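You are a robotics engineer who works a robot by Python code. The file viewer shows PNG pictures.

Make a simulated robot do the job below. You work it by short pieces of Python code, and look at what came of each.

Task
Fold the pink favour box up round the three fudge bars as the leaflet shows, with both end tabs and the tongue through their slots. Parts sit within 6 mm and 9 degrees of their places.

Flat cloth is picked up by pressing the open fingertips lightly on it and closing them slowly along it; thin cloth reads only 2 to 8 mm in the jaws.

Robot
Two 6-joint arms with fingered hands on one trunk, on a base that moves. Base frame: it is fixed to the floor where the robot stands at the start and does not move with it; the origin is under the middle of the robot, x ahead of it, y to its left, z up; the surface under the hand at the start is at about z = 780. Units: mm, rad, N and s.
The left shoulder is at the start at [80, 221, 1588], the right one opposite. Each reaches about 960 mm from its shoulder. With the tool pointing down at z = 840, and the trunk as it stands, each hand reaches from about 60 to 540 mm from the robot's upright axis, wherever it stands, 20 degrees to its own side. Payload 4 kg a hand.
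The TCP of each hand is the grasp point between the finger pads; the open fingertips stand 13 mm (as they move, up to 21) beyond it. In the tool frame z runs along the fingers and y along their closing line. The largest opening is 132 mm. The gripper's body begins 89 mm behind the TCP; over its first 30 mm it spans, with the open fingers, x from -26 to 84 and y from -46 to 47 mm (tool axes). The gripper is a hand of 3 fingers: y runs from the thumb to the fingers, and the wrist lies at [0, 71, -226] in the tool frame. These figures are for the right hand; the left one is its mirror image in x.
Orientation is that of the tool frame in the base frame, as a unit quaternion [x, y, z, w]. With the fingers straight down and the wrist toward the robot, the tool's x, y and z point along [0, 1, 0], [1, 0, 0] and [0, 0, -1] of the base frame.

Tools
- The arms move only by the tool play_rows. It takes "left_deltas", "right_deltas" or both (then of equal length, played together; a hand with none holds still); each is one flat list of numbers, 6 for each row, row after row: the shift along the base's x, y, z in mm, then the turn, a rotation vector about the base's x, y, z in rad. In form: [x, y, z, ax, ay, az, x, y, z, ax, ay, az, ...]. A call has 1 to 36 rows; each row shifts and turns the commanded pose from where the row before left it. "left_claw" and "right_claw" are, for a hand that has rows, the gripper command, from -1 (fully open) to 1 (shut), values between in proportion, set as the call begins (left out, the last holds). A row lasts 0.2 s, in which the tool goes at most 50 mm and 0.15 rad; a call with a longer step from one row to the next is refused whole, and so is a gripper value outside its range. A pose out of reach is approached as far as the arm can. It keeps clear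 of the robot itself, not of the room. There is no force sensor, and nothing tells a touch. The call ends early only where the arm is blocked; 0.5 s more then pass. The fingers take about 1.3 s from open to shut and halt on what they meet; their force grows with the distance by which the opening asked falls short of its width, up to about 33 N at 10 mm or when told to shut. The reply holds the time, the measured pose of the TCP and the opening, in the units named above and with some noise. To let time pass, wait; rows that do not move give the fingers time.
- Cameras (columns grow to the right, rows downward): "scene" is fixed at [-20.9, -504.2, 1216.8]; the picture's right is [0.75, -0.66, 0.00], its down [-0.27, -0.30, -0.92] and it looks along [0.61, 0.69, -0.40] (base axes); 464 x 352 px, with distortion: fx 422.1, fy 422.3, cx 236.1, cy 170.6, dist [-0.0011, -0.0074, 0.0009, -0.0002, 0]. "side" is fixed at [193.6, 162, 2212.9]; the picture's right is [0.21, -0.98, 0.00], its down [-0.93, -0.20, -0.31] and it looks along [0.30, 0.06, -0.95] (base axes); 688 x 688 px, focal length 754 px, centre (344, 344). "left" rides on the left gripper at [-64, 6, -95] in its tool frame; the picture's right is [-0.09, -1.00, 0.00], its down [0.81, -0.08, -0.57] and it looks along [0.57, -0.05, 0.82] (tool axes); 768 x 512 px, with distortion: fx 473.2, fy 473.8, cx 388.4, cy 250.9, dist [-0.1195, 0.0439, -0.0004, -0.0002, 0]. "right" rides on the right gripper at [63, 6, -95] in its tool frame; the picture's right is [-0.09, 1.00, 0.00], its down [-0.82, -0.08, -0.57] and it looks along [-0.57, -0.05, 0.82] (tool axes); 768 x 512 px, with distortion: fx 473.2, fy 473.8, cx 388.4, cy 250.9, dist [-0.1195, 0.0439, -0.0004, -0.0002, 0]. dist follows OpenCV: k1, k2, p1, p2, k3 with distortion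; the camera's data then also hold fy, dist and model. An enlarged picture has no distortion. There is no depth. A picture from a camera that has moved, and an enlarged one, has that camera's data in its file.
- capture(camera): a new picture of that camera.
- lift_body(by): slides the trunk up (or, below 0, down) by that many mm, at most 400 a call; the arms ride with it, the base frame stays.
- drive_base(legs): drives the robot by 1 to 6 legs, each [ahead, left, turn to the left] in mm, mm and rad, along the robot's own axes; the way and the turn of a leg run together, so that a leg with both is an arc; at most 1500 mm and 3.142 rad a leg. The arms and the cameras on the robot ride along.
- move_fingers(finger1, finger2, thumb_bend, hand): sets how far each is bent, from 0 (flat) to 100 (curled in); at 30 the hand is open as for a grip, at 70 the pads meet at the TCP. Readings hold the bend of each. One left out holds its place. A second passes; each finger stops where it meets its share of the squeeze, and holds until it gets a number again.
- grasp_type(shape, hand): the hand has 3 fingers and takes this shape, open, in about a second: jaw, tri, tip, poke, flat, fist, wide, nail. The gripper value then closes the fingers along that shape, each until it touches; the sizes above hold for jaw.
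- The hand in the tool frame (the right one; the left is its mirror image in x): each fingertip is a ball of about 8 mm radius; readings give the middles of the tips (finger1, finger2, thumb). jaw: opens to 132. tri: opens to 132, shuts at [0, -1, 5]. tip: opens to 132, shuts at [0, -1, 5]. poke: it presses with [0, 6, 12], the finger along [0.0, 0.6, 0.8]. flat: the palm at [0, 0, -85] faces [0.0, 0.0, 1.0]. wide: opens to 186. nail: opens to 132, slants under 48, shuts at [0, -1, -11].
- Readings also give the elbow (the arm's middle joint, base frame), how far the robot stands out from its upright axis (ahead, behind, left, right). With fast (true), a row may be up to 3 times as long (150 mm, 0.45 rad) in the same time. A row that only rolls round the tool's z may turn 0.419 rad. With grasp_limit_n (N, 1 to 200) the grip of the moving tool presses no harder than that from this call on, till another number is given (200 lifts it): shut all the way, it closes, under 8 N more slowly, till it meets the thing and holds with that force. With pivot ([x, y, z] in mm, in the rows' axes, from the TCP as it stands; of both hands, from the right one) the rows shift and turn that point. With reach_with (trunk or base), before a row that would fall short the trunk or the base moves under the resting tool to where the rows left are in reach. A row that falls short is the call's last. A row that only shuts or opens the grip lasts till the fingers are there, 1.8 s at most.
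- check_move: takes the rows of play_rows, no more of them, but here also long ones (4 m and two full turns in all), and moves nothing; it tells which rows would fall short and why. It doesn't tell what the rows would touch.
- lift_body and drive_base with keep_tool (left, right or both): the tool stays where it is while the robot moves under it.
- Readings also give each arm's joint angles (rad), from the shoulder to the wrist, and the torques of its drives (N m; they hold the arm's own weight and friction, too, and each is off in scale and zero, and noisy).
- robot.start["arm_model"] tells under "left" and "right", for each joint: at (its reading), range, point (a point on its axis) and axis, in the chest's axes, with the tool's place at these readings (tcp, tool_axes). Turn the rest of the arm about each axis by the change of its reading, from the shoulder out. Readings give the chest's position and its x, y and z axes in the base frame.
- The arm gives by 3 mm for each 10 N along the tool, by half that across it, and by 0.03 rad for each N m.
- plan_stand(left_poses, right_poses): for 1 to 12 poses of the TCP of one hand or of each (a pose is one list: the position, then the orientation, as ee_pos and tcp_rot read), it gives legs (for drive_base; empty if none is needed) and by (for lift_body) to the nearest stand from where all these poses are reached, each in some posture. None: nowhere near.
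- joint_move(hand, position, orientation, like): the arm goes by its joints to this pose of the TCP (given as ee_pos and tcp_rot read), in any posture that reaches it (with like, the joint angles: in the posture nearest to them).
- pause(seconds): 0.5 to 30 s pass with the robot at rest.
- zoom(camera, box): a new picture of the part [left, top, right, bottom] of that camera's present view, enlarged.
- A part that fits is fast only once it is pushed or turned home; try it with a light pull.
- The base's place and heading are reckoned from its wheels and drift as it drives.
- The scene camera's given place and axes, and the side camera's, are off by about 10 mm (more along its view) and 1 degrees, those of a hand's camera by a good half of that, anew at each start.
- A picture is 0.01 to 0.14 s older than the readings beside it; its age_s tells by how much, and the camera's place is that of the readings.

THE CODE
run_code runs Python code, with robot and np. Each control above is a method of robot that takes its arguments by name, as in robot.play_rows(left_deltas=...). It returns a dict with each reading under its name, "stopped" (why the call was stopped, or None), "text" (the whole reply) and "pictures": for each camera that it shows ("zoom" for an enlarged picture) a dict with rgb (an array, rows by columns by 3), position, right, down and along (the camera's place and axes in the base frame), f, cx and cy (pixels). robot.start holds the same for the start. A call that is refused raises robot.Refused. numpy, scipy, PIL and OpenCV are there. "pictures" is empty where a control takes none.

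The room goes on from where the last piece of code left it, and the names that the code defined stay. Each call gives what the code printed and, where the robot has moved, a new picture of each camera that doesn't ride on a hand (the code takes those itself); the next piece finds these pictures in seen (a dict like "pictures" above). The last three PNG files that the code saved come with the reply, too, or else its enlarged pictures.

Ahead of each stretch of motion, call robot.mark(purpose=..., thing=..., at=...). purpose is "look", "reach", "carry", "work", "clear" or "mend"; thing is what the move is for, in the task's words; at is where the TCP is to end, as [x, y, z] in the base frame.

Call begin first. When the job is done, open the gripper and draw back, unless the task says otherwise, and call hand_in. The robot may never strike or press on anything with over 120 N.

Request:
begin()

```text
The code runs in /workdir/runs/start0.
time_s: 0.0
left_ee_pos: [728.8, 221.1, 1055.2]
left_tcp_rot: [0.685, 0.685, 0.174, 0.175]
left_finger_gap: 131.7
left_shape: jaw
left_bend: [30.0, 30.0, 30.0]
left_fingertips: [[-12.1, 74.0, 4.6], [12.1, 73.5, 4.6], [-0.8, -74.5, 3.9]]
left_joint angles: [0.0, 0.639, 0.0, 0.99, 0.0, -1.826, 0.0]
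left_joint torques: [-0.24, 20.16, 0.71, 7.77, 0.14, -0.06, -0.06]
left_elbow: [335.3, 218.6, 1308.1]
right_ee_pos: [625.0, -73.3, 1025.0]
right_tcp_rot: [0.707, 0.707, -0.002, -0.001]
right_finger_gap: 132.0
right_shape: jaw
right_bend: [30.0, 30.0, 30.0]
right_fingertips: [[11.8, 73.7, 5.7], [-11.8, 74.0, 5.1], [-0.6, -75.0, 3.4]]
right_joint angles: [-0.234, 0.84, 0.0, 0.508, 0.166, -2.025, 0.255]
right_joint torques: [-0.69, 18.8, 0.72, 6.51, 0.1, -0.25, 0.15]
right_elbow: [377.2, -148.6, 1368.2]
trunk travel left (down, up): [-840.0, 0.0]
robot x, y, heading: [-1.8, 1.6, -0.0]
stands out: [807.0, 290.0, 293.0, 306.0]
chest position: [5.3, 2.0, 1586.9]
chest axes: [[1.0, 0.0, -0.0038], [0.0, 1.0, -0.0004], [0.0038, 0.0004, 1.0]]
at 0 s; pictures: scene, side
```

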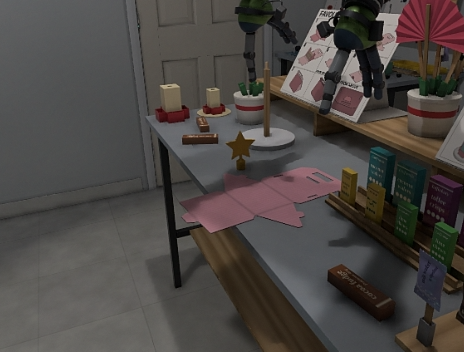

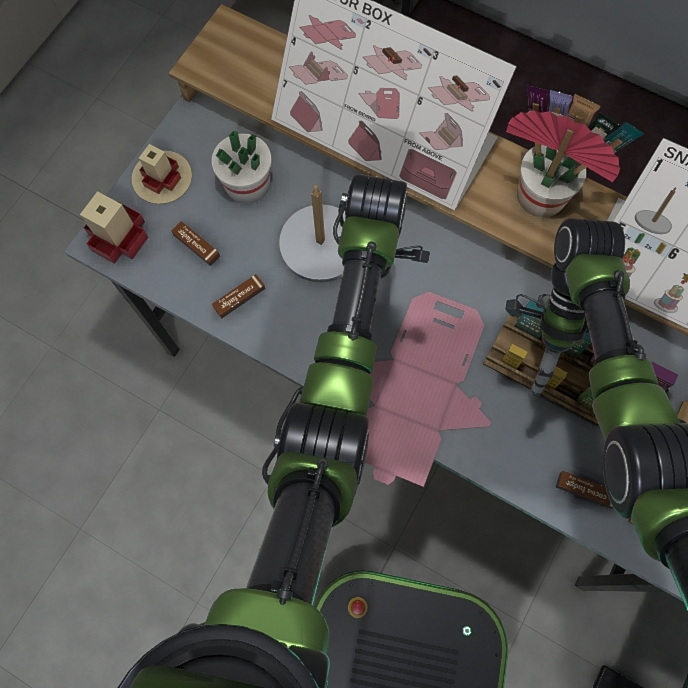

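```python
from PIL import Image
import json
print(robot.start.keys())
for k,v in robot.start.items():
    if k not in('pictures','text'): print(k, v)
def save(p,name,scale=1):
    im=Image.fromarray(p['rgb'] if isinstance(p,dict) else p)
    if scale!=1: im=im.resize((int(im.width*scale),int(im.height*scale)),Image.LANCZOS)
    im.save(name)
r=robot.zoom(camera='side',box=[270,0,520,220]); z1=r['pictures']['zoom']; print({k:v for k,v in z1.items() if k!='rgb'}, z1['rgb'].shape)
save(z1,'z1.png')
r=robot.zoom(camera='side',box=[320,280,540,500]); z2=r['pictures']['zoom']
save(z2,'z2.png')
r=robot.zoom(camera='scene',box=[170,140,350,260]); z3=r['pictures']['zoom']
save(z3,'z3.png')
```

```text
dict_keys(['stopped', 'text', 'time_s', 'left_ee_pos', 'left_tcp_rot', 'left_finger_gap', 'left_shape', 'left_bend', 'left_fingertips', 'left_joint angles', 'left_joint torques', 'left_elbow', 'right_ee_pos', 'right_tcp_rot', 'right_finger_gap', 'right_shape', 'right_bend', 'right_fingertips', 'right_joint angles', 'right_joint torques', 'right_elbow', 'trunk travel left (down, up)', 'robot x, y, heading', 'stands out', 'chest position', 'chest axes', 'pictures', 'arm_model'])
stopped None
time_s 0.0
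left_ee_pos [728.8, 221.1, 1055.2]
left_tcp_rot [0.685, 0.685, 0.174, 0.175]
left_finger_gap 131.7
left_shape jaw
left_bend [30.0, 30.0, 30.0]
left_fingertips [[-12.1, 74.0, 4.6], [12.1, 73.5, 4.6], [-0.8, -74.5, 3.9]]
left_joint angles [0.0, 0.639, 0.0, 0.99, 0.0, -1.826, 0.0]
left_joint torques [-0.24, 20.16, 0.71, 7.77, 0.14, -0.06, -0.06]
left_elbow [335.3, 218.6, 1308.1]
right_ee_pos [625.0, -73.3, 1025.0]
right_tcp_rot [0.707, 0.707, -0.002, -0.001]
right_finger_gap 132.0
right_shape jaw
right_bend [30.0, 30.0, 30.0]
right_fingertips [[11.8, 73.7, 5.7], [-11.8, 74.0, 5.1], [-0.6, -75.0, 3.4]]
right_joint angles [-0.234, 0.84, 0.0, 0.508, 0.166, -2.025, 0.255]
right_joint torques [-0.69, 18.8, 0.72, 6.51, 0.1, -0.25, 0.15]
right_elbow [377.2, -148.6, 1368.2]
trunk travel left (down, up) [-840.0, 0.0]
robot x, y, heading [-1.8, 1.6, -0.0]
stands out [807.0, 290.0, 293.0, 306.0]
chest position [5.3, 2.0, 1586.9]
chest axes [[1.0, 0.0, -0.0038], [0.0, 1.0, -0.0004], [0.0038, 0.0004, 1.0]]
arm_model {'left': {'at': [0.0, 0.63914, 0.0, 0.99013, 0.0, -1.82474, 0.00017], 'range': [[-1.8675, 1.8675], [-1.15192, 2.16421], [0.0, 0.0], [0.03491, 2.56563], [-2.86234, 2.86234], [-2.00713, 2.00713], [-3.00197, 3.00197]], 'point': [[73.7, 220.1, 104.1], [74.0, 220.2, 0.5], [141.5, 220.2, -89.5], [329.2, 220.3, -276.9], [440.8, 220.3, -307.9], [672.9, 220.3, -293.5], [659.6, 220.3, -362.2]], 'axis': [[-0.0038, -0.0004, 1.0], [0.0, -1.0, -0.0004], [0.0, 0.0, 0.0], [0.0, -1.0, -0.0004], [-0.9981, 0.0001, -0.0622], [0.0, -1.0, -0.0005], [0.1906, -0.0005, 0.9817]], 'slides': [False, False, False, False, False, False, False], 'tcp': [720.5, 220.4, -525.1], 'tool_axes': [[-0.0001, 1.0, 0.0005], [0.8745, -0.0001, 0.485], [0.485, 0.0005, -0.8745]]}, 'right': {'at': [-0.23387, 0.83933, 0.0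, 0.50737, 0.16598, -2.02528, 0.25429], 'range': [[-1.8675, 1.8675], [-1.15192, 2.16421], [0.0, 0.0], [0.03491, 2.56563], [-2.86234, 2.86234], [-2.00713, 2.00713], [-3.00197, 3.00197]], 'point': [[73.7, -221.5, 103.9], [74.0, -221.5, 0.3], [155.8, -202.1, -74.5], [371.0, -150.9, -220.8], [466.8, -128.1, -281.7], [687.6, -75.5, -332.6], [642.8, -75.5, -386.4]], 'axis': [[0.0038, 0.0004, -1.0], [0.2318, -0.9728, 0.0005], [0.0, 0.0, 0.0], [0.2318, -0.9728, 0.0005], [0.9493, 0.2261, -0.2186], [0.1935, -0.9678, -0.1608], [-0.6394, -0.0001, -0.7689]], 'slides': [False, False, False, False, False, False, False], 'tcp': [617.9, -75.5, -558.5], 'tool_axes': [[-0.0001, 1.0, -0.0001], [1.0, 0.0001, 0.0044], [0.0044, -0.0001, -1.0]]}}
{'position': array([ 193.6,  162. , 2212.9]), 'right': array([ 0.2082, -0.9781,  0.    ]), 'down': array([-0.9308, -0.1982, -0.3071]), 'along': array([ 0.3003,  0.0639, -0.9517]), 'f': 2075.4, 'cx': 203.6, 'cy': 946.7, 'age_s': 0.106} (688, 688, 3)
at 0 s; pictures: z1.png, z2.png, z3.png
```

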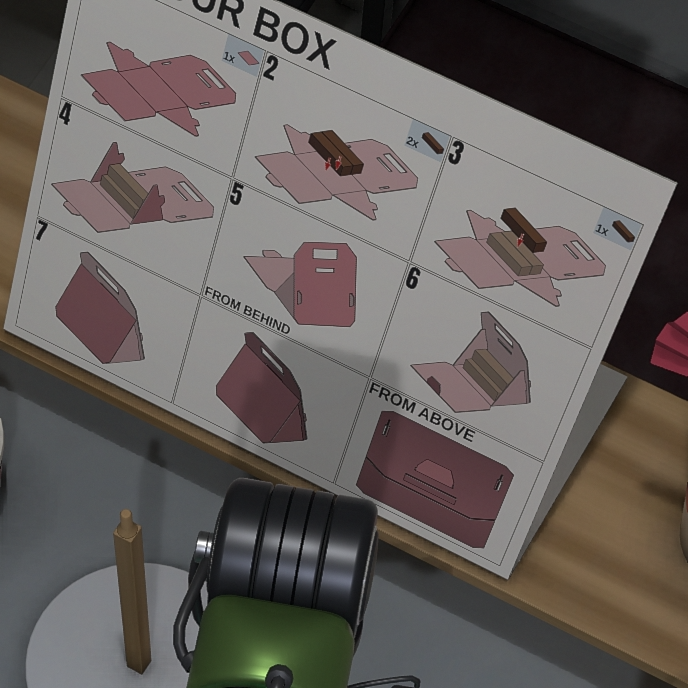

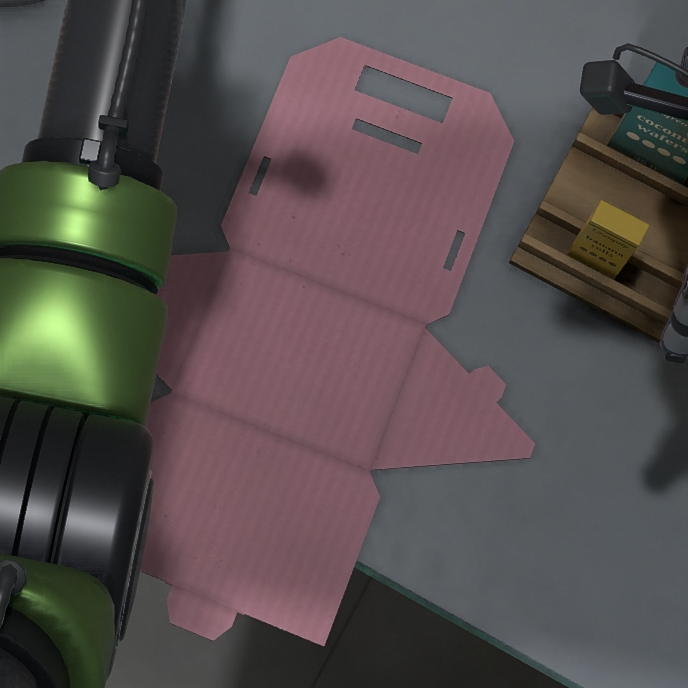

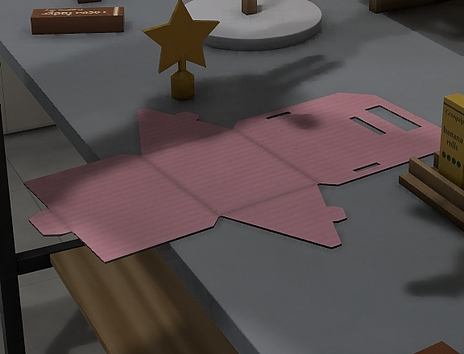

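```python
for i,b in enumerate([[280,5,395,120],[345,25,460,140],[400,50,515,165]]):
    r=robot.zoom(camera='side',box=b); save(r['pictures']['zoom'],f'z{i}.png',1.4)
```

```text
at 0 s; pictures: z0.png, z1.png, z2.png
```

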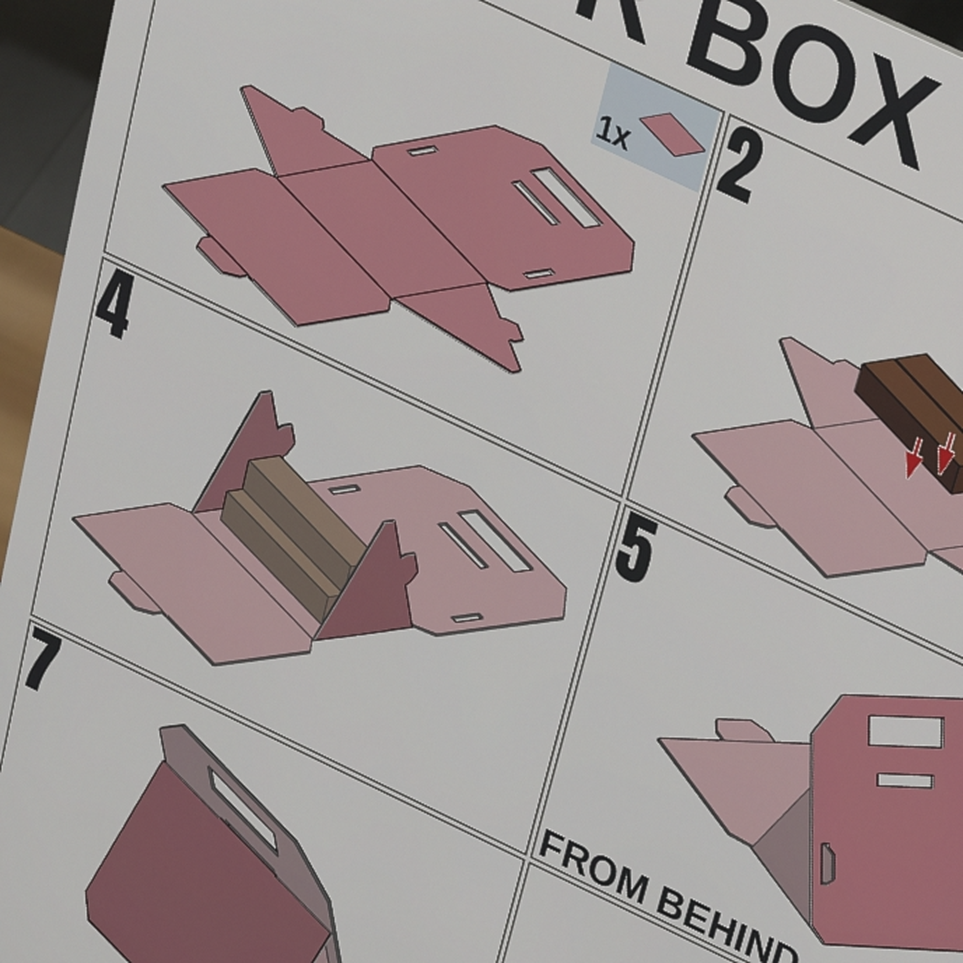

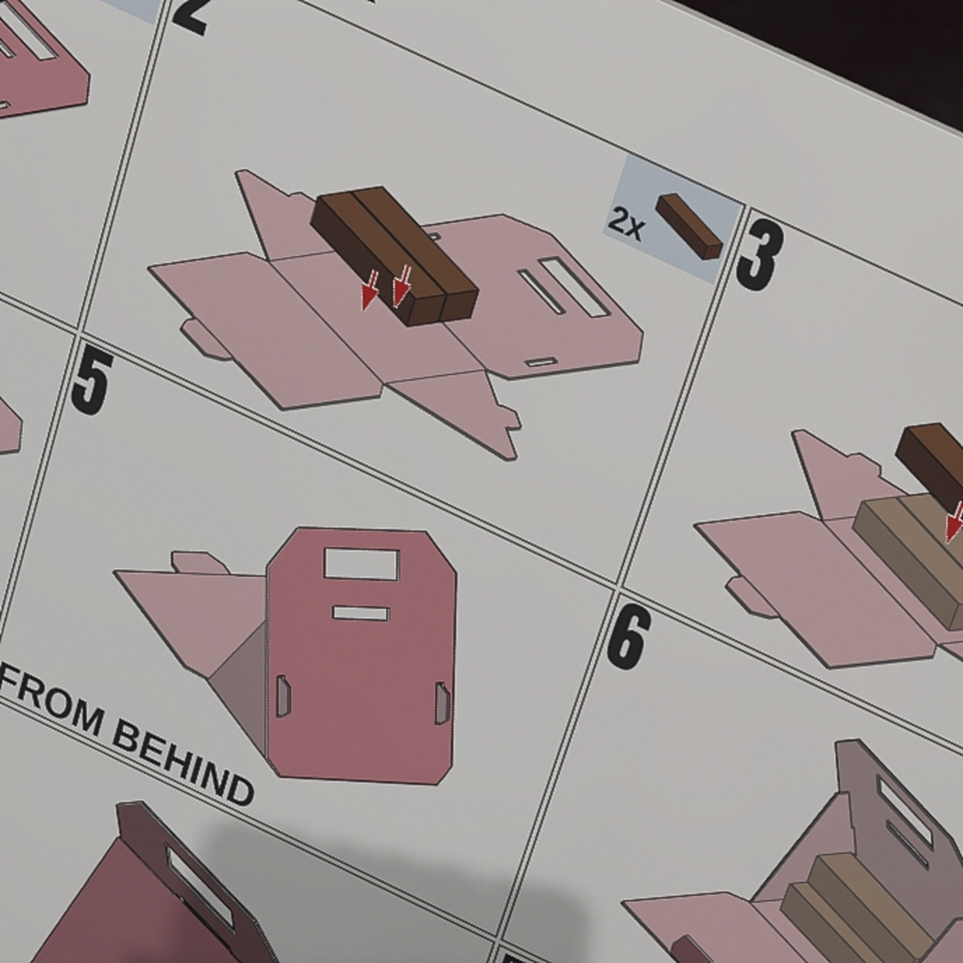

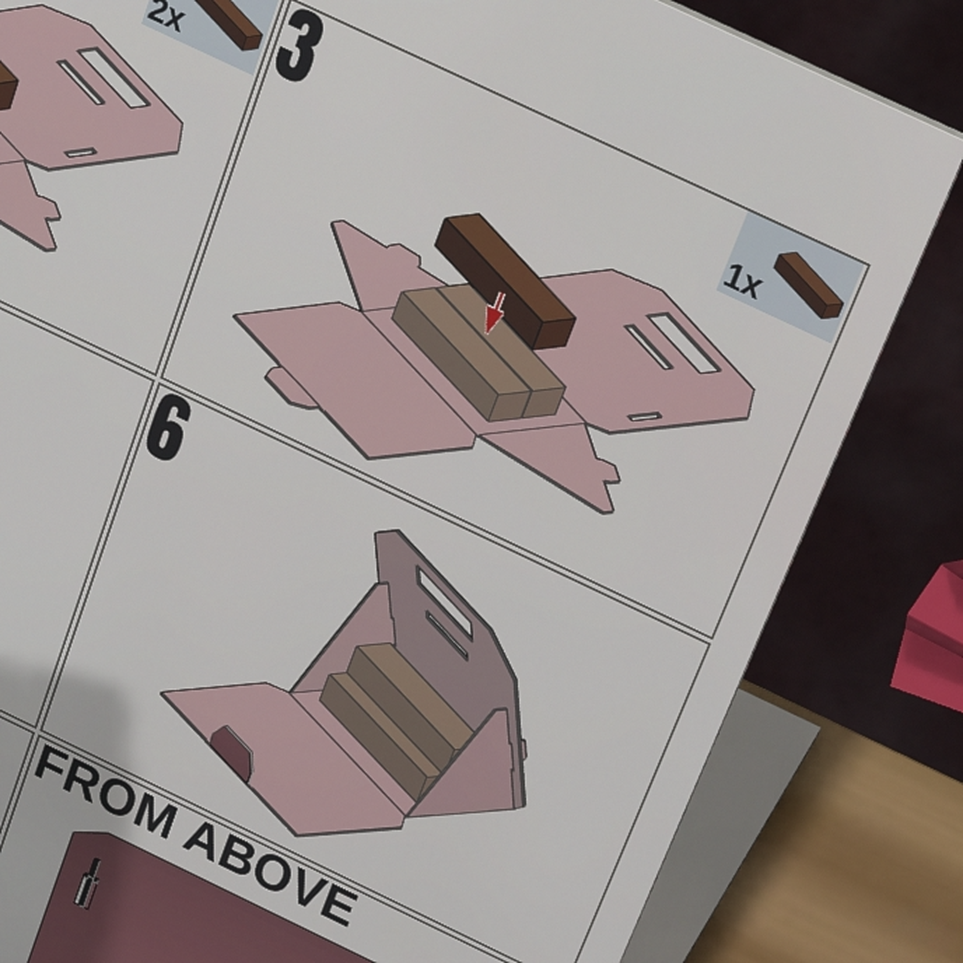

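```python
for i,b in enumerate([[270,60,385,175],[330,80,445,195],[385,100,500,215]]):
    r=robot.zoom(camera='side',box=b); save(r['pictures']['zoom'],f'z{i}.png',1.4)
```

```text
at 0 s; pictures: z0.png, z1.png, z2.png
```

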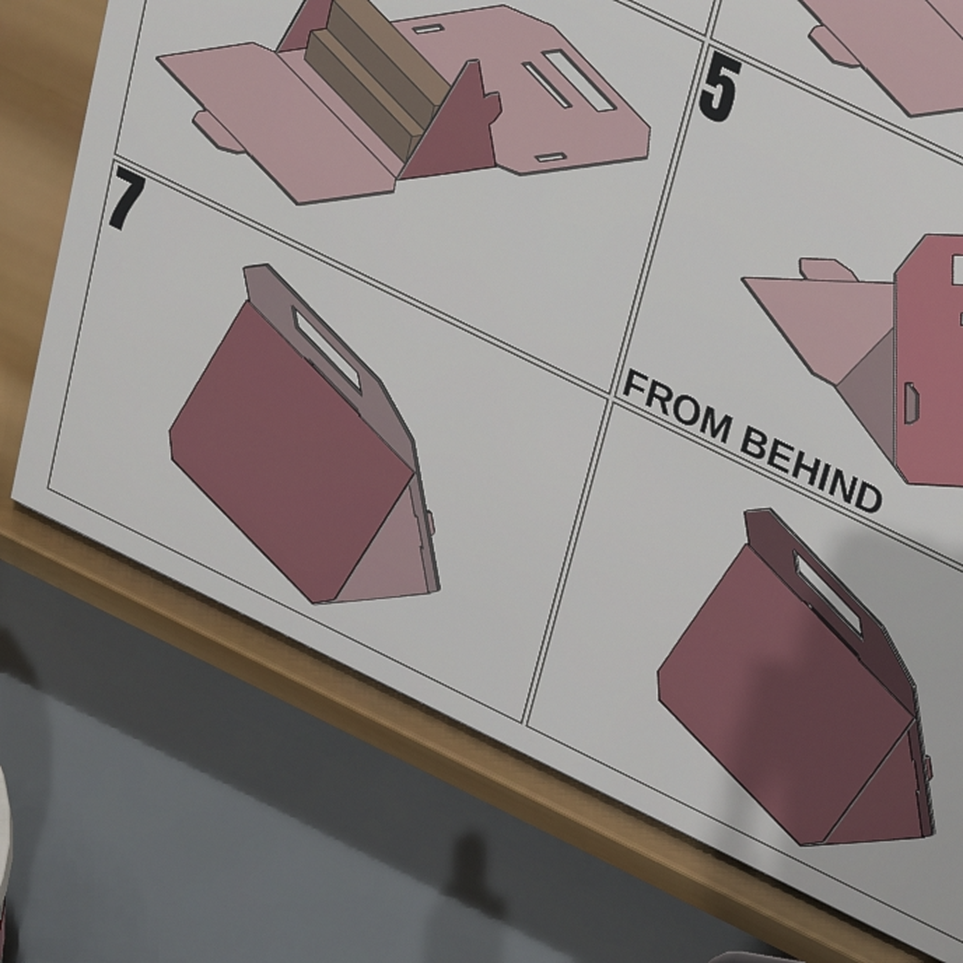

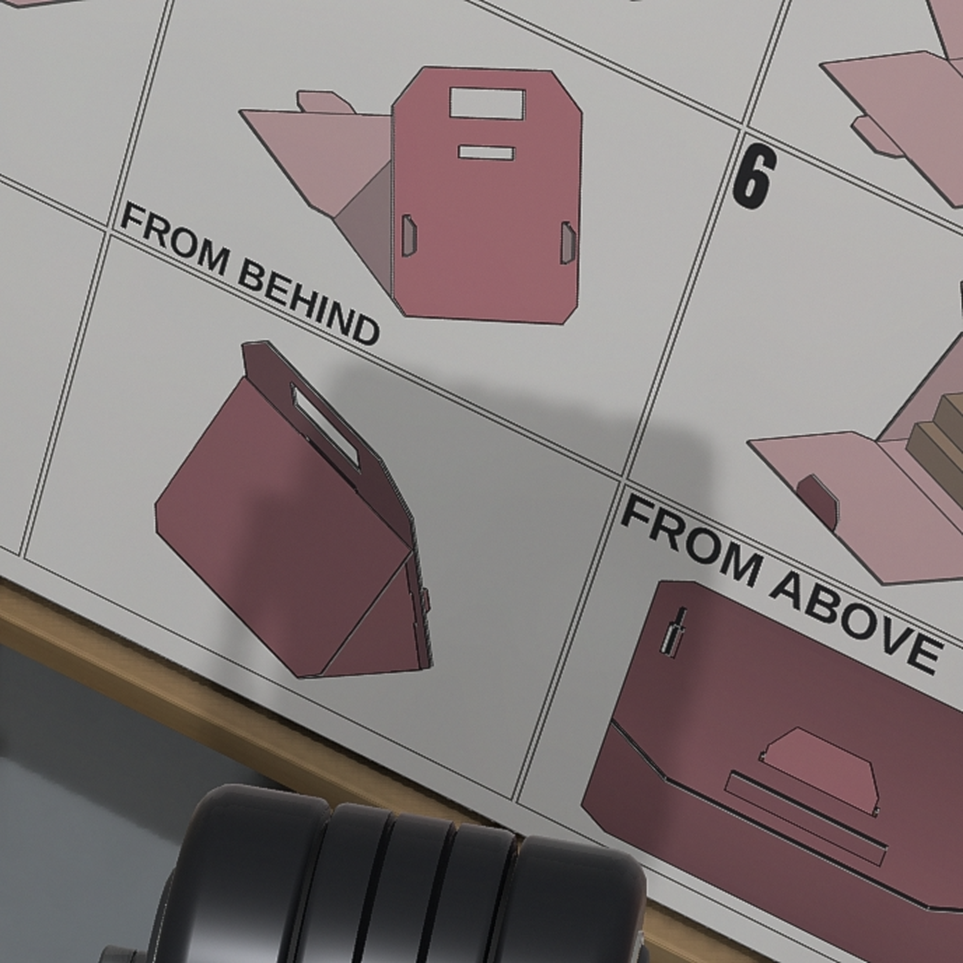

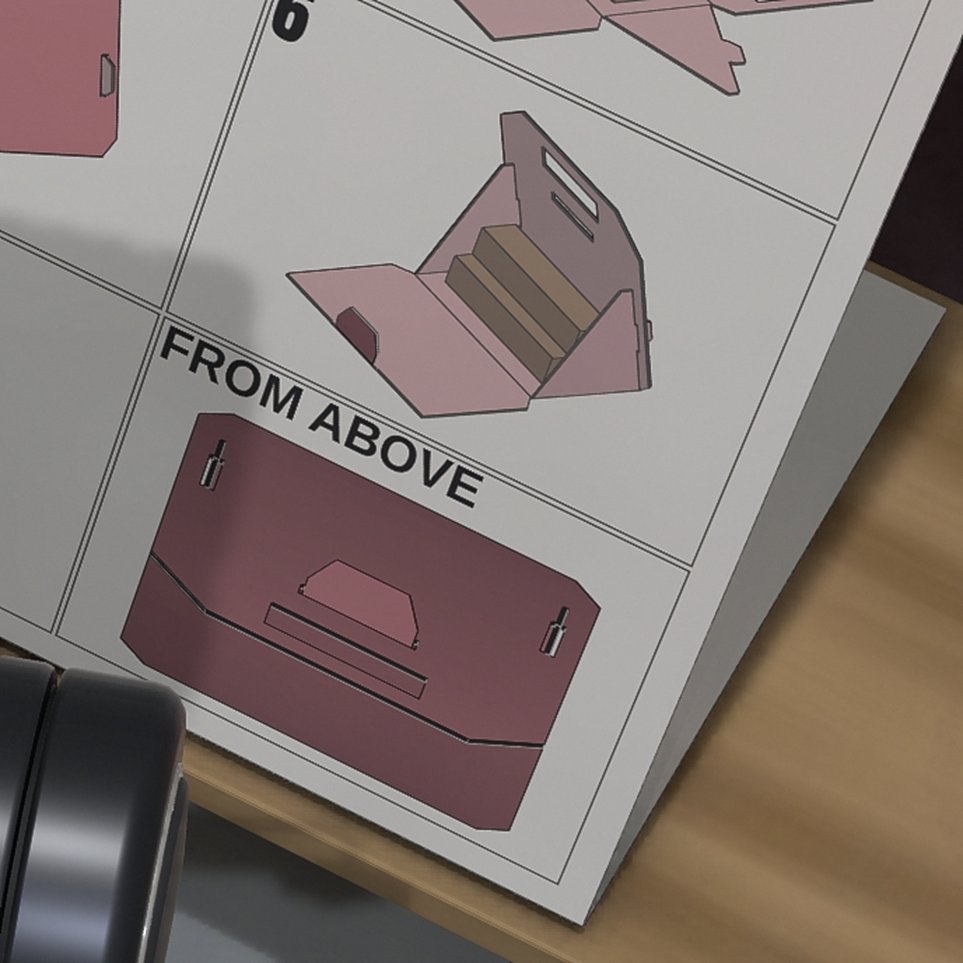

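```python
r=robot.capture(camera='left'); L0=r['pictures']['left']; save(L0,'l.png',1.4)
r=robot.capture(camera='right'); R0=r['pictures']['right']; save(R0,'r.png',1.4)
for p in (L0,R0): print({k:v for k,v in p.items() if k!='rgb'})
for p in robot.start['pictures'].values(): print({k:v for k,v in p.items() if k!='rgb'})
r=robot.zoom(camera='scene',box=[280,0,410,130]); save(r['pictures']['zoom'],'z.png',2)
```

```text
{'position': array([ 688.5,  158.2, 1141.5]), 'right': array([-0.8744, -0.0935, -0.4762]), 'down': array([-0.3419,  0.815 ,  0.4679]), 'along': array([ 0.3444,  0.5719, -0.7446]), 'f': 473.2, 'cx': 388.4, 'cy': 250.9, 'fy': 473.8, 'dist': array([-0.1195,  0.0439, -0.0004, -0.0002,  0.    ]), 'model': 'radial', 'age_s': 0.129}
{'position': array([ 630.6,  -10.9, 1118.8]), 'right': array([ 0.9958, -0.0918, -0.0047]), 'down': array([-0.0724, -0.8143,  0.5759]), 'along': array([-0.0567, -0.5731, -0.8176]), 'f': 473.2, 'cx': 388.4, 'cy': 250.9, 'fy': 473.8, 'dist': array([-0.1195,  0.0439, -0.0004, -0.0002,  0.    ]), 'model': 'radial', 'age_s': 0.119}
{'position': array([ -20.9, -504.2, 1216.8]), 'right': array([ 0.7474, -0.6644,  0.    ]), 'down': array([-0.2656, -0.2988, -0.9166]), 'along': array([ 0.609 ,  0.685 , -0.3998]), 'f': 422.1, 'cx': 236.1, 'cy': 170.6, 'fy': 422.3, 'dist': array([-0.0011, -0.0074,  0.0009, -0.0002,  0.    ]), 'model': 'radial', 'age_s': 0.111}
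{'position': array([ 630.6,  -10.9, 1118.8]), 'right': array([ 0.9958, -0.0918, -0.0047]), 'down': array([-0.0724, -0.8143,  0.5759]), 'along': array([-0.0567, -0.5731, -0.8176]), 'f': 473.2, 'cx': 388.4, 'cy': 250.9, 'fy': 473.8, 'dist': array([-0.1195,  0.0439, -0.0004, -0.0002,  0.    ]), 'model': 'radial', 'age_s': 0.119}
{'position': array([ 688.5,  158.2, 1141.5]), 'right': array([-0.8744, -0.0935, -0.4762]), 'down': array([-0.3419,  0.815 ,  0.4679]), 'along': array([ 0.3444,  0.5719, -0.7446]), 'f': 473.2, 'cx': 388.4, 'cy': 250.9, 'fy': 473.8, 'dist': array([-0.1195,  0.0439, -0.0004, -0.0002,  0.    ]), 'model': 'radial', 'age_s': 0.129}
{'position': array([ 193.6,  162. , 2212.9]), 'right': array([ 0.2082, -0.9781,  0.    ]), 'down': array([-0.9308, -0.1982, -0.3071]), 'along': array([ 0.3003,  0.0639, -0.9517]), 'f': 754.1, 'cx': 344.0, 'cy': 344.0, 'age_s': 0.106}
at 0 s; pictures: l.png, r.png, z.png
```

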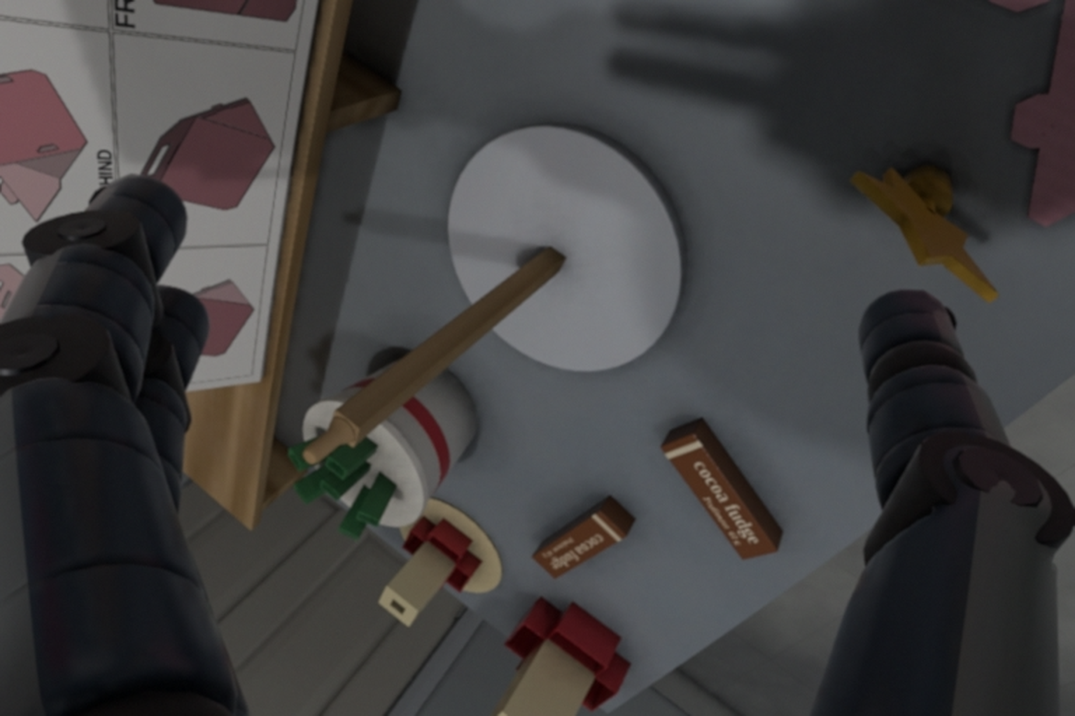

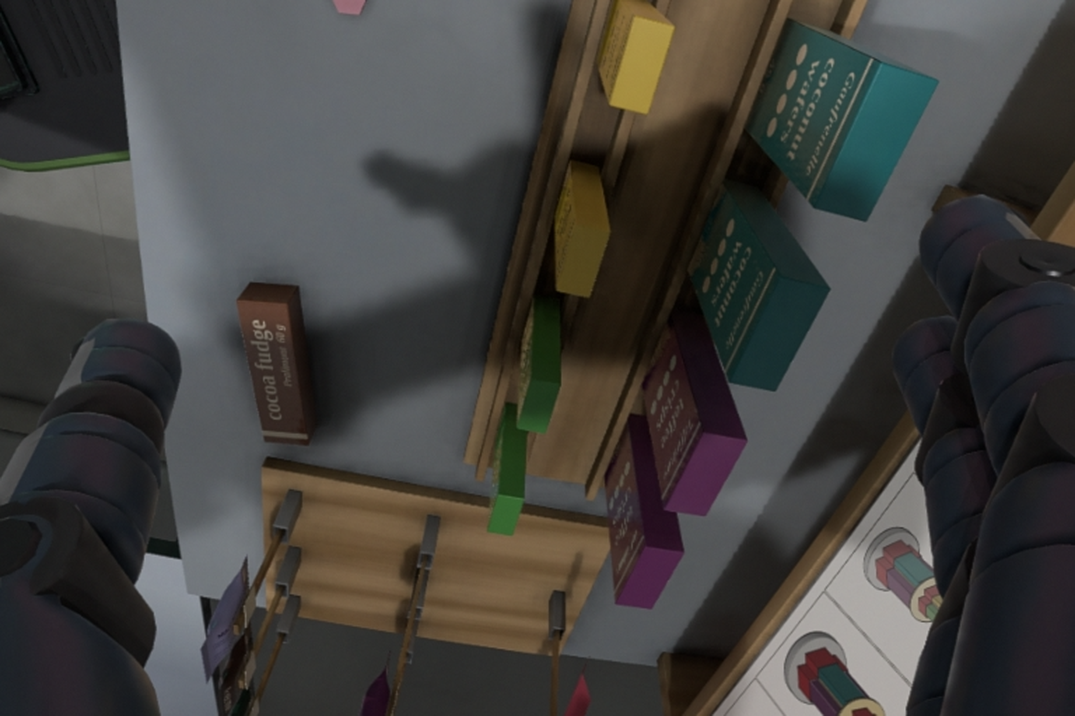

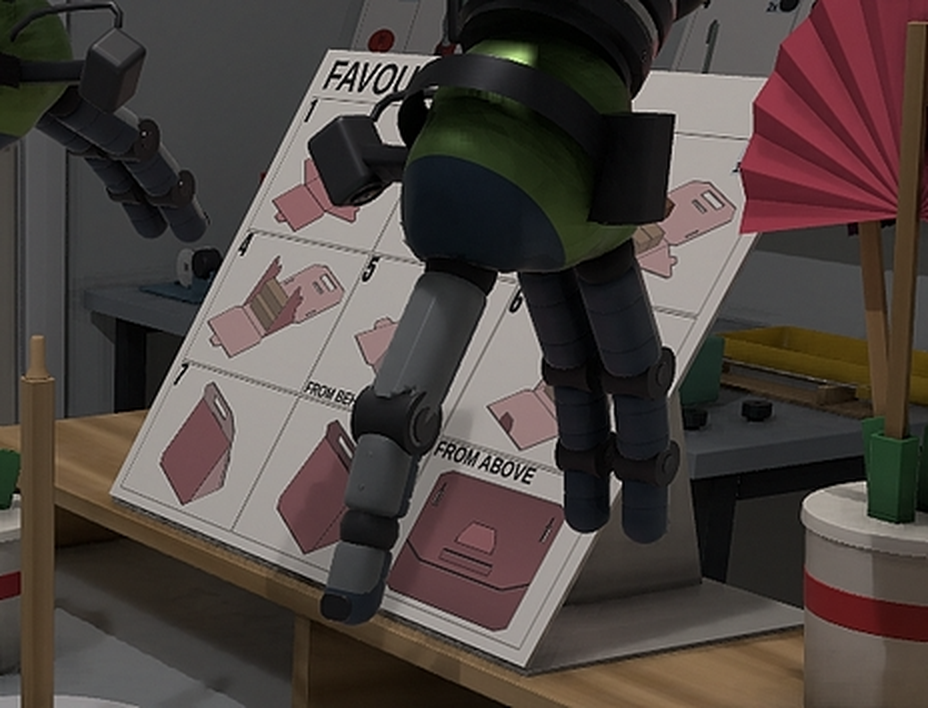

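```python
import cv2
from scipy.spatial.transform import Rotation as Rot
from PIL import ImageDraw
def camR(p):
    M=np.array([p['right'],p['down'],p['along']],float)
    U,S,Vt=np.linalg.svd(M); return U@Vt
def proj(p,P):
    P=np.asarray(P,float); sh=P.shape[:-1]; P=P.reshape(-1,3)
    Q=(P-p['position'])@camR(p).T
    x=Q[:,0]/Q[:,2]; y=Q[:,1]/Q[:,2]
    if p.get('dist') is not None:
        k1,k2,p1,p2,k3=p['dist']; r2=x*x+y*y; f=1+k1*r2+k2*r2**2+k3*r2**3
        x,y=x*f+2*p1*x*y+p2*(r2+2*x*x), y*f+p1*(r2+2*y*y)+2*p2*x*y
    u=p['f']*x+p['cx']; v=p.get('fy',p['f'])*y+p['cy']
    u[Q[:,2]<=0]=-1e4
    return np.stack([u,v],-1).reshape(sh+(2,))
def ray(p,uv):
    x=(uv[0]-p['cx'])/p['f']; y=(uv[1]-p['cy'])/p.get('fy',p['f'])
    if p.get('dist') is not None:
        o=cv2.undistortPointsIter(np.array([[[x,y]]],float),np.eye(3),np.array(p['dist'],float),None,None,(3,50,1e-9))[0,0]; x,y=o
    d=camR(p).T@np.array([x,y,1.]); return d/np.linalg.norm(d)
def onz(p,uv,z):
    d=ray(p,uv); t=(z-p['position'][2])/d[2]; return p['position']+t*d
def tri(obs):
    A=np.zeros((3,3)); b=np.zeros(3)
    for p,uv in obs:
        d=ray(p,uv); M=np.eye(3)-np.outer(d,d); A+=M; b+=M@p['position']
    X=np.linalg.solve(A,b)
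    return X,[np.round(proj(p,X)-uv,1) for p,uv in obs]
def ortho(p,x0,x1,y0,y1,z,s=2,grid=50):
    # picture: up=+x, left=+y
    xs=x1-np.arange(int((x1-x0)*s))/s; ys=y1-np.arange(int((y1-y0)*s))/s
    X,Y=np.meshgrid(xs,ys,indexing='ij'); P=np.stack([X,Y,np.full_like(X,z)],-1)
    uv=proj(p,P).astype(np.float32)
    im=cv2.remap(np.ascontiguousarray(p['rgb']),uv[...,0],uv[...,1],cv2.INTER_CUBIC)
    if grid:
        ov=im.copy()
        for x in np.arange(np.ceil(x0/grid)*grid,x1,grid):
            r=int((x1-x)*s); cv2.line(ov,(0,r),(im.shape[1],r),(255,255,0),1); cv2.putText(im,str(int(x)),(2,r-2),0,0.4,(255,255,0),1);cv2.putText(ov,str(int(x)),(2,r-2),0,0.4,(255,255,0),1)
        for y in np.arange(np.ceil(y0/grid)*grid,y1,grid):
            c=int((y1-y)*s); cv2.line(ov,(c,0),(c,im.shape[0]),(255,255,0),1); cv2.putText(im,str(int(y)),(c+2,12),0,0.4,(255,255,0),1);cv2.putText(ov,str(int(y)),(c+2,12),0,0.4,(255,255,0),1)
        im=cv2.addWeighted(im,0.75,ov,0.25,0)
    return im
S0=robot.capture(camera='side')['pictures']['side']; C0=robot.capture(camera='scene')['pictures']['scene']
save(ortho(S0,200,1000,-450,800,780,1),'o1.png')
save(ortho(z2,250,750,-100,350,780,2),'o2.png')
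save(ortho(z3,250,750,-100,350,780,2),'o3.png')
```

```text
at 0 s; pictures: o1.png, o2.png, o3.png
```

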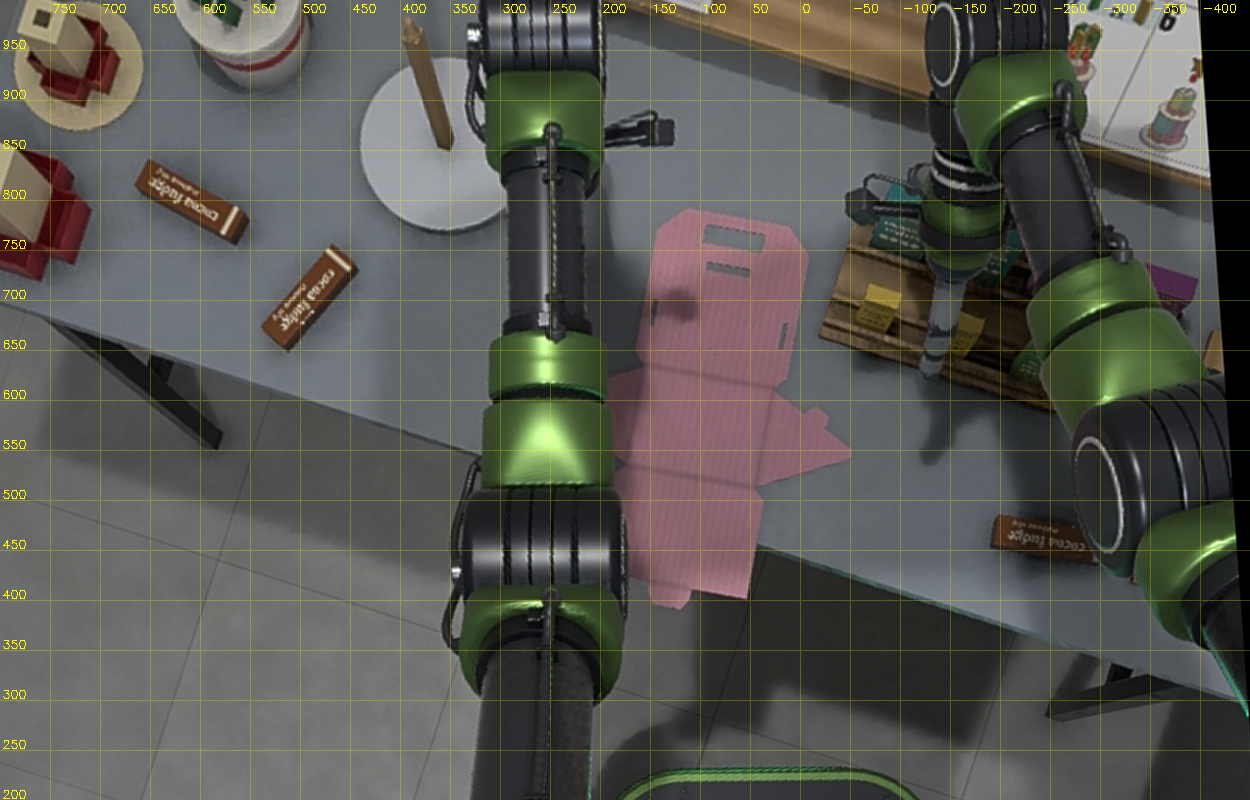

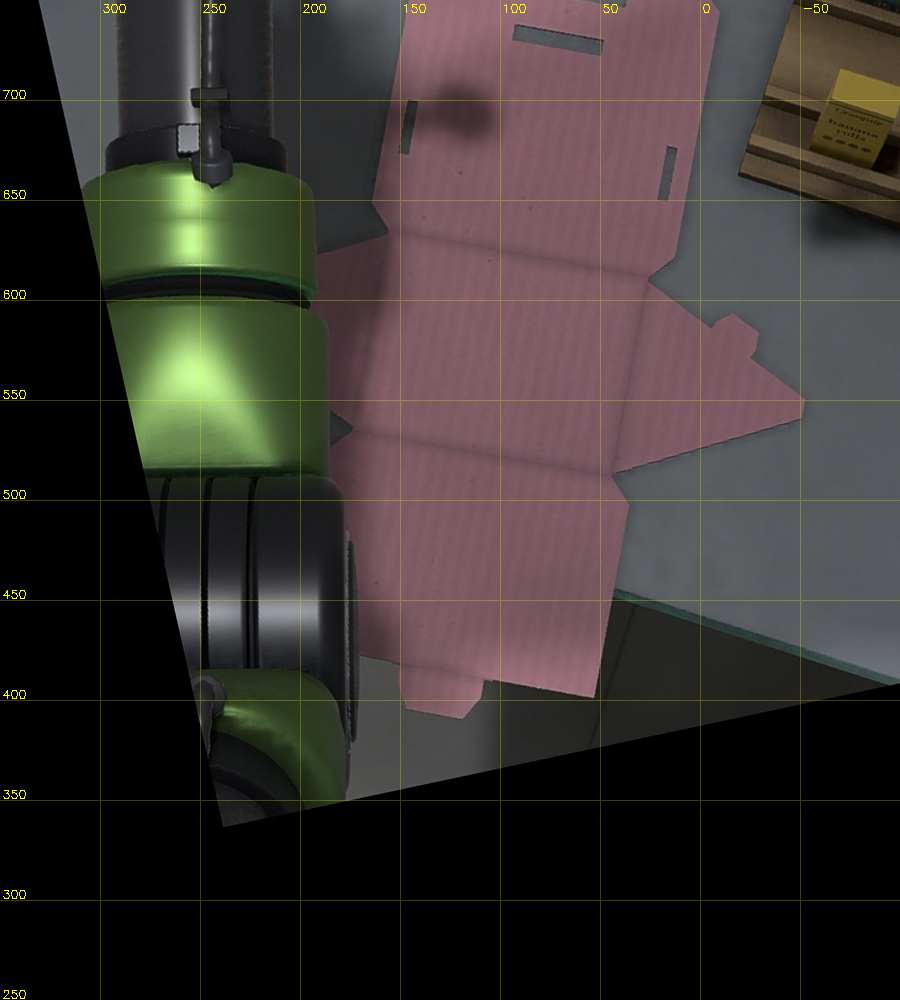

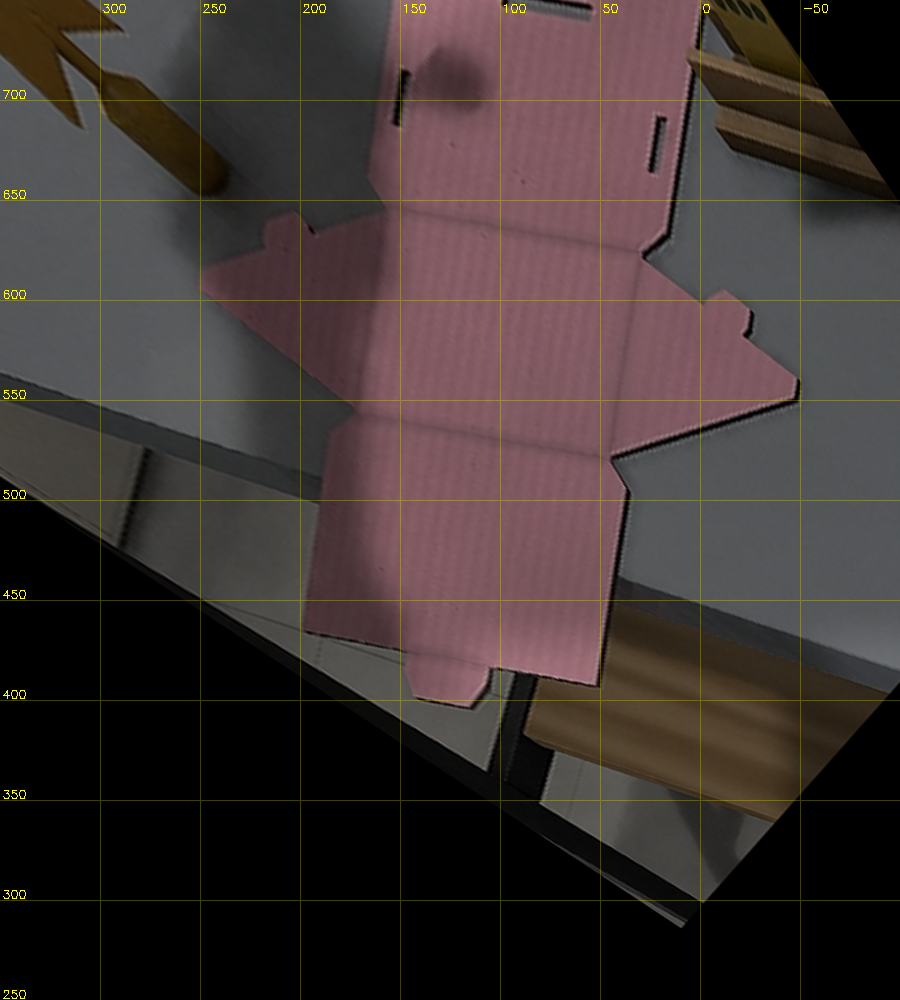

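```python
zA=robot.zoom(camera='side',box=[380,280,500,400])['pictures']['zoom']
zB=robot.zoom(camera='side',box=[360,360,500,500])['pictures']['zoom']
zC=robot.zoom(camera='side',box=[160,205,280,325])['pictures']['zoom']
save(ortho(zA,590,810,-30,190,782,4,grid=10),'o1.png')
save(ortho(zB,370,650,-70,210,782,3.5,grid=10),'o2.png')
save(zC,'o3.png',1.4)
```

```text
at 0 s; pictures: o1.png, o2.png, o3.png
```

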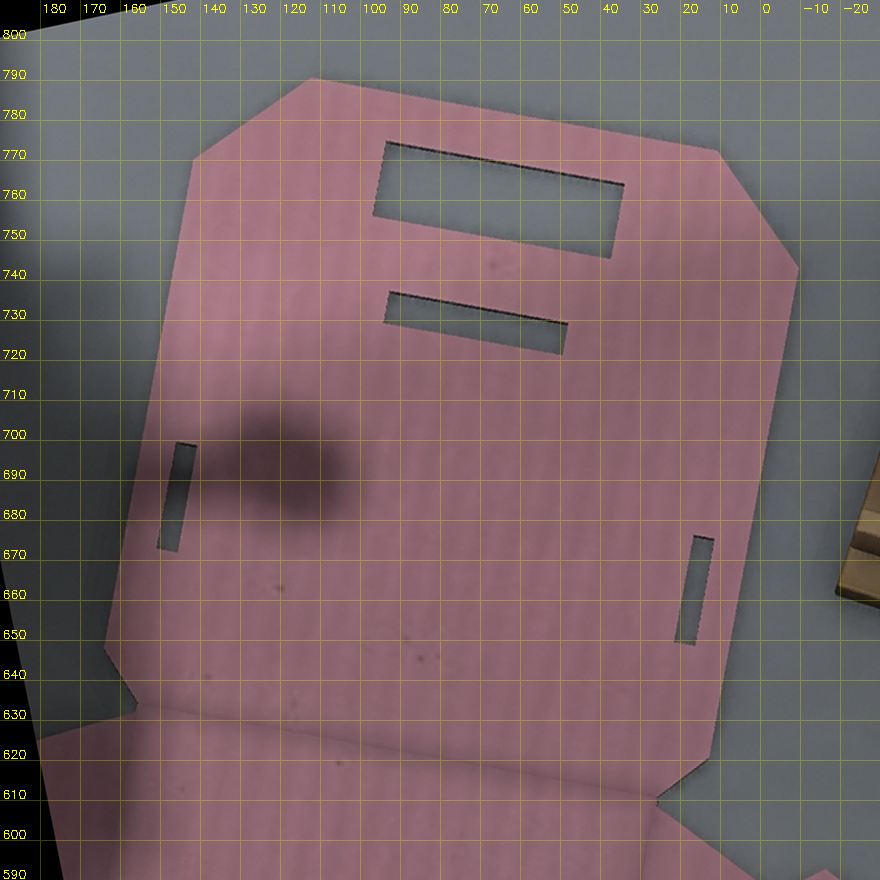

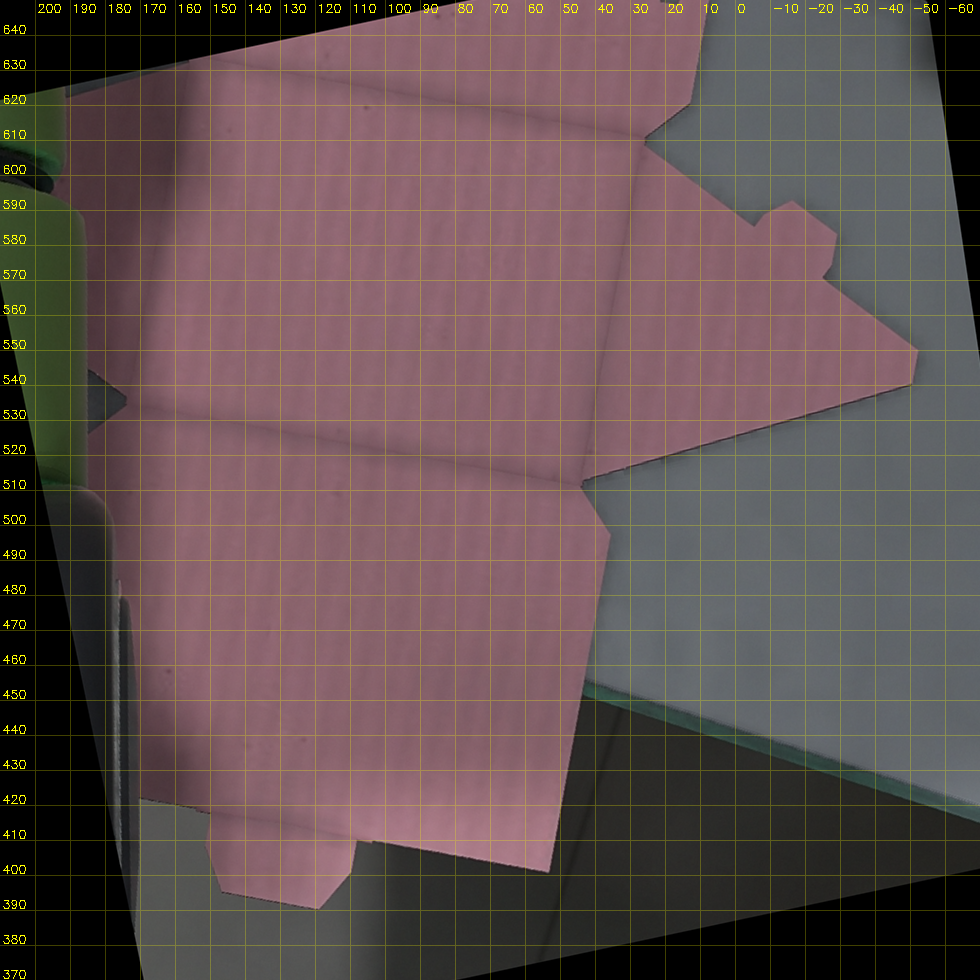

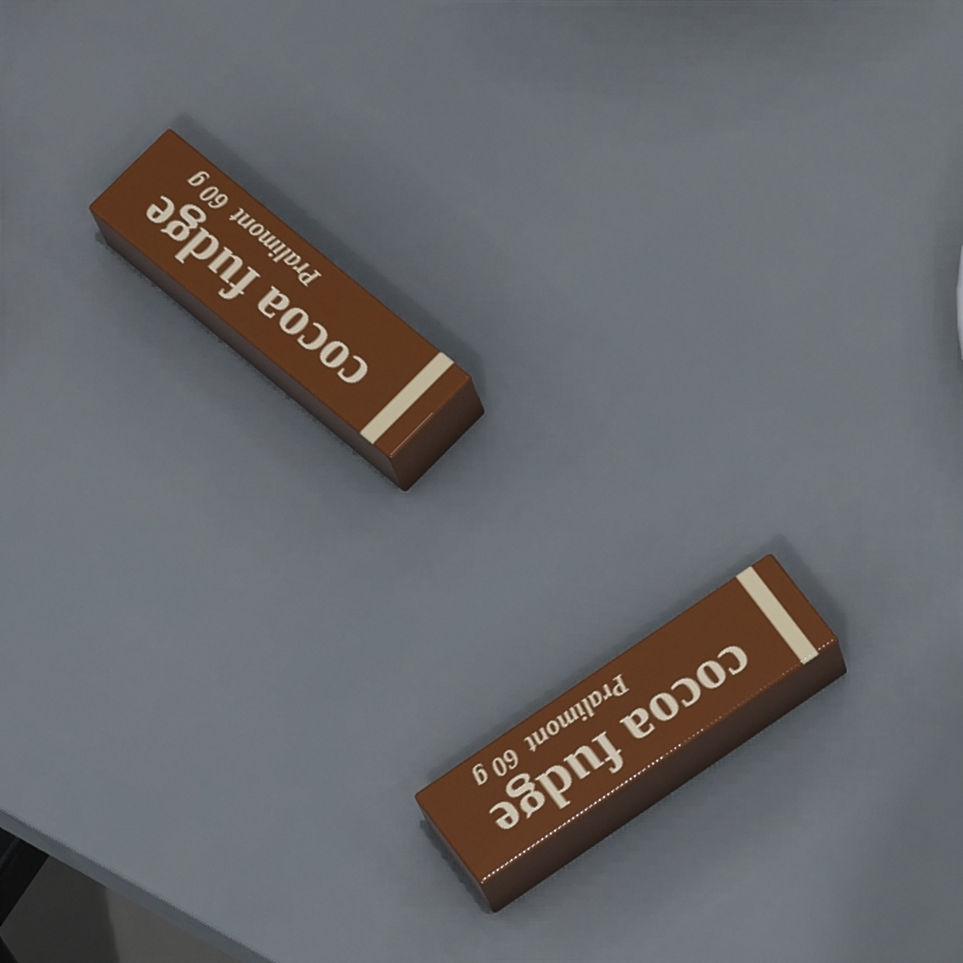

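```python
zD=robot.zoom(camera='scene',box=[170,100,290,190])['pictures']['zoom']
zE=robot.zoom(camera='left',box=[560,0,768,240])['pictures']['zoom']
zF=robot.zoom(camera='scene',box=[300,130,464,330])['pictures']['zoom']
save(zD,'o1.png',2);save(zE,'o2.png',1.4);save(zF,'o3.png',2)
for p in (zD,zE,zF): print(p['rgb'].shape,p['f'],p['cx'],p['cy'])
```

```text
(354, 464, 3) 1631.8 255.3 276.1
(512, 768, 3) 929.8 -75.2 533.5
(354, 464, 3) 747.8 39.8 72.1
at 0 s; pictures: o1.png, o2.png, o3.png
```

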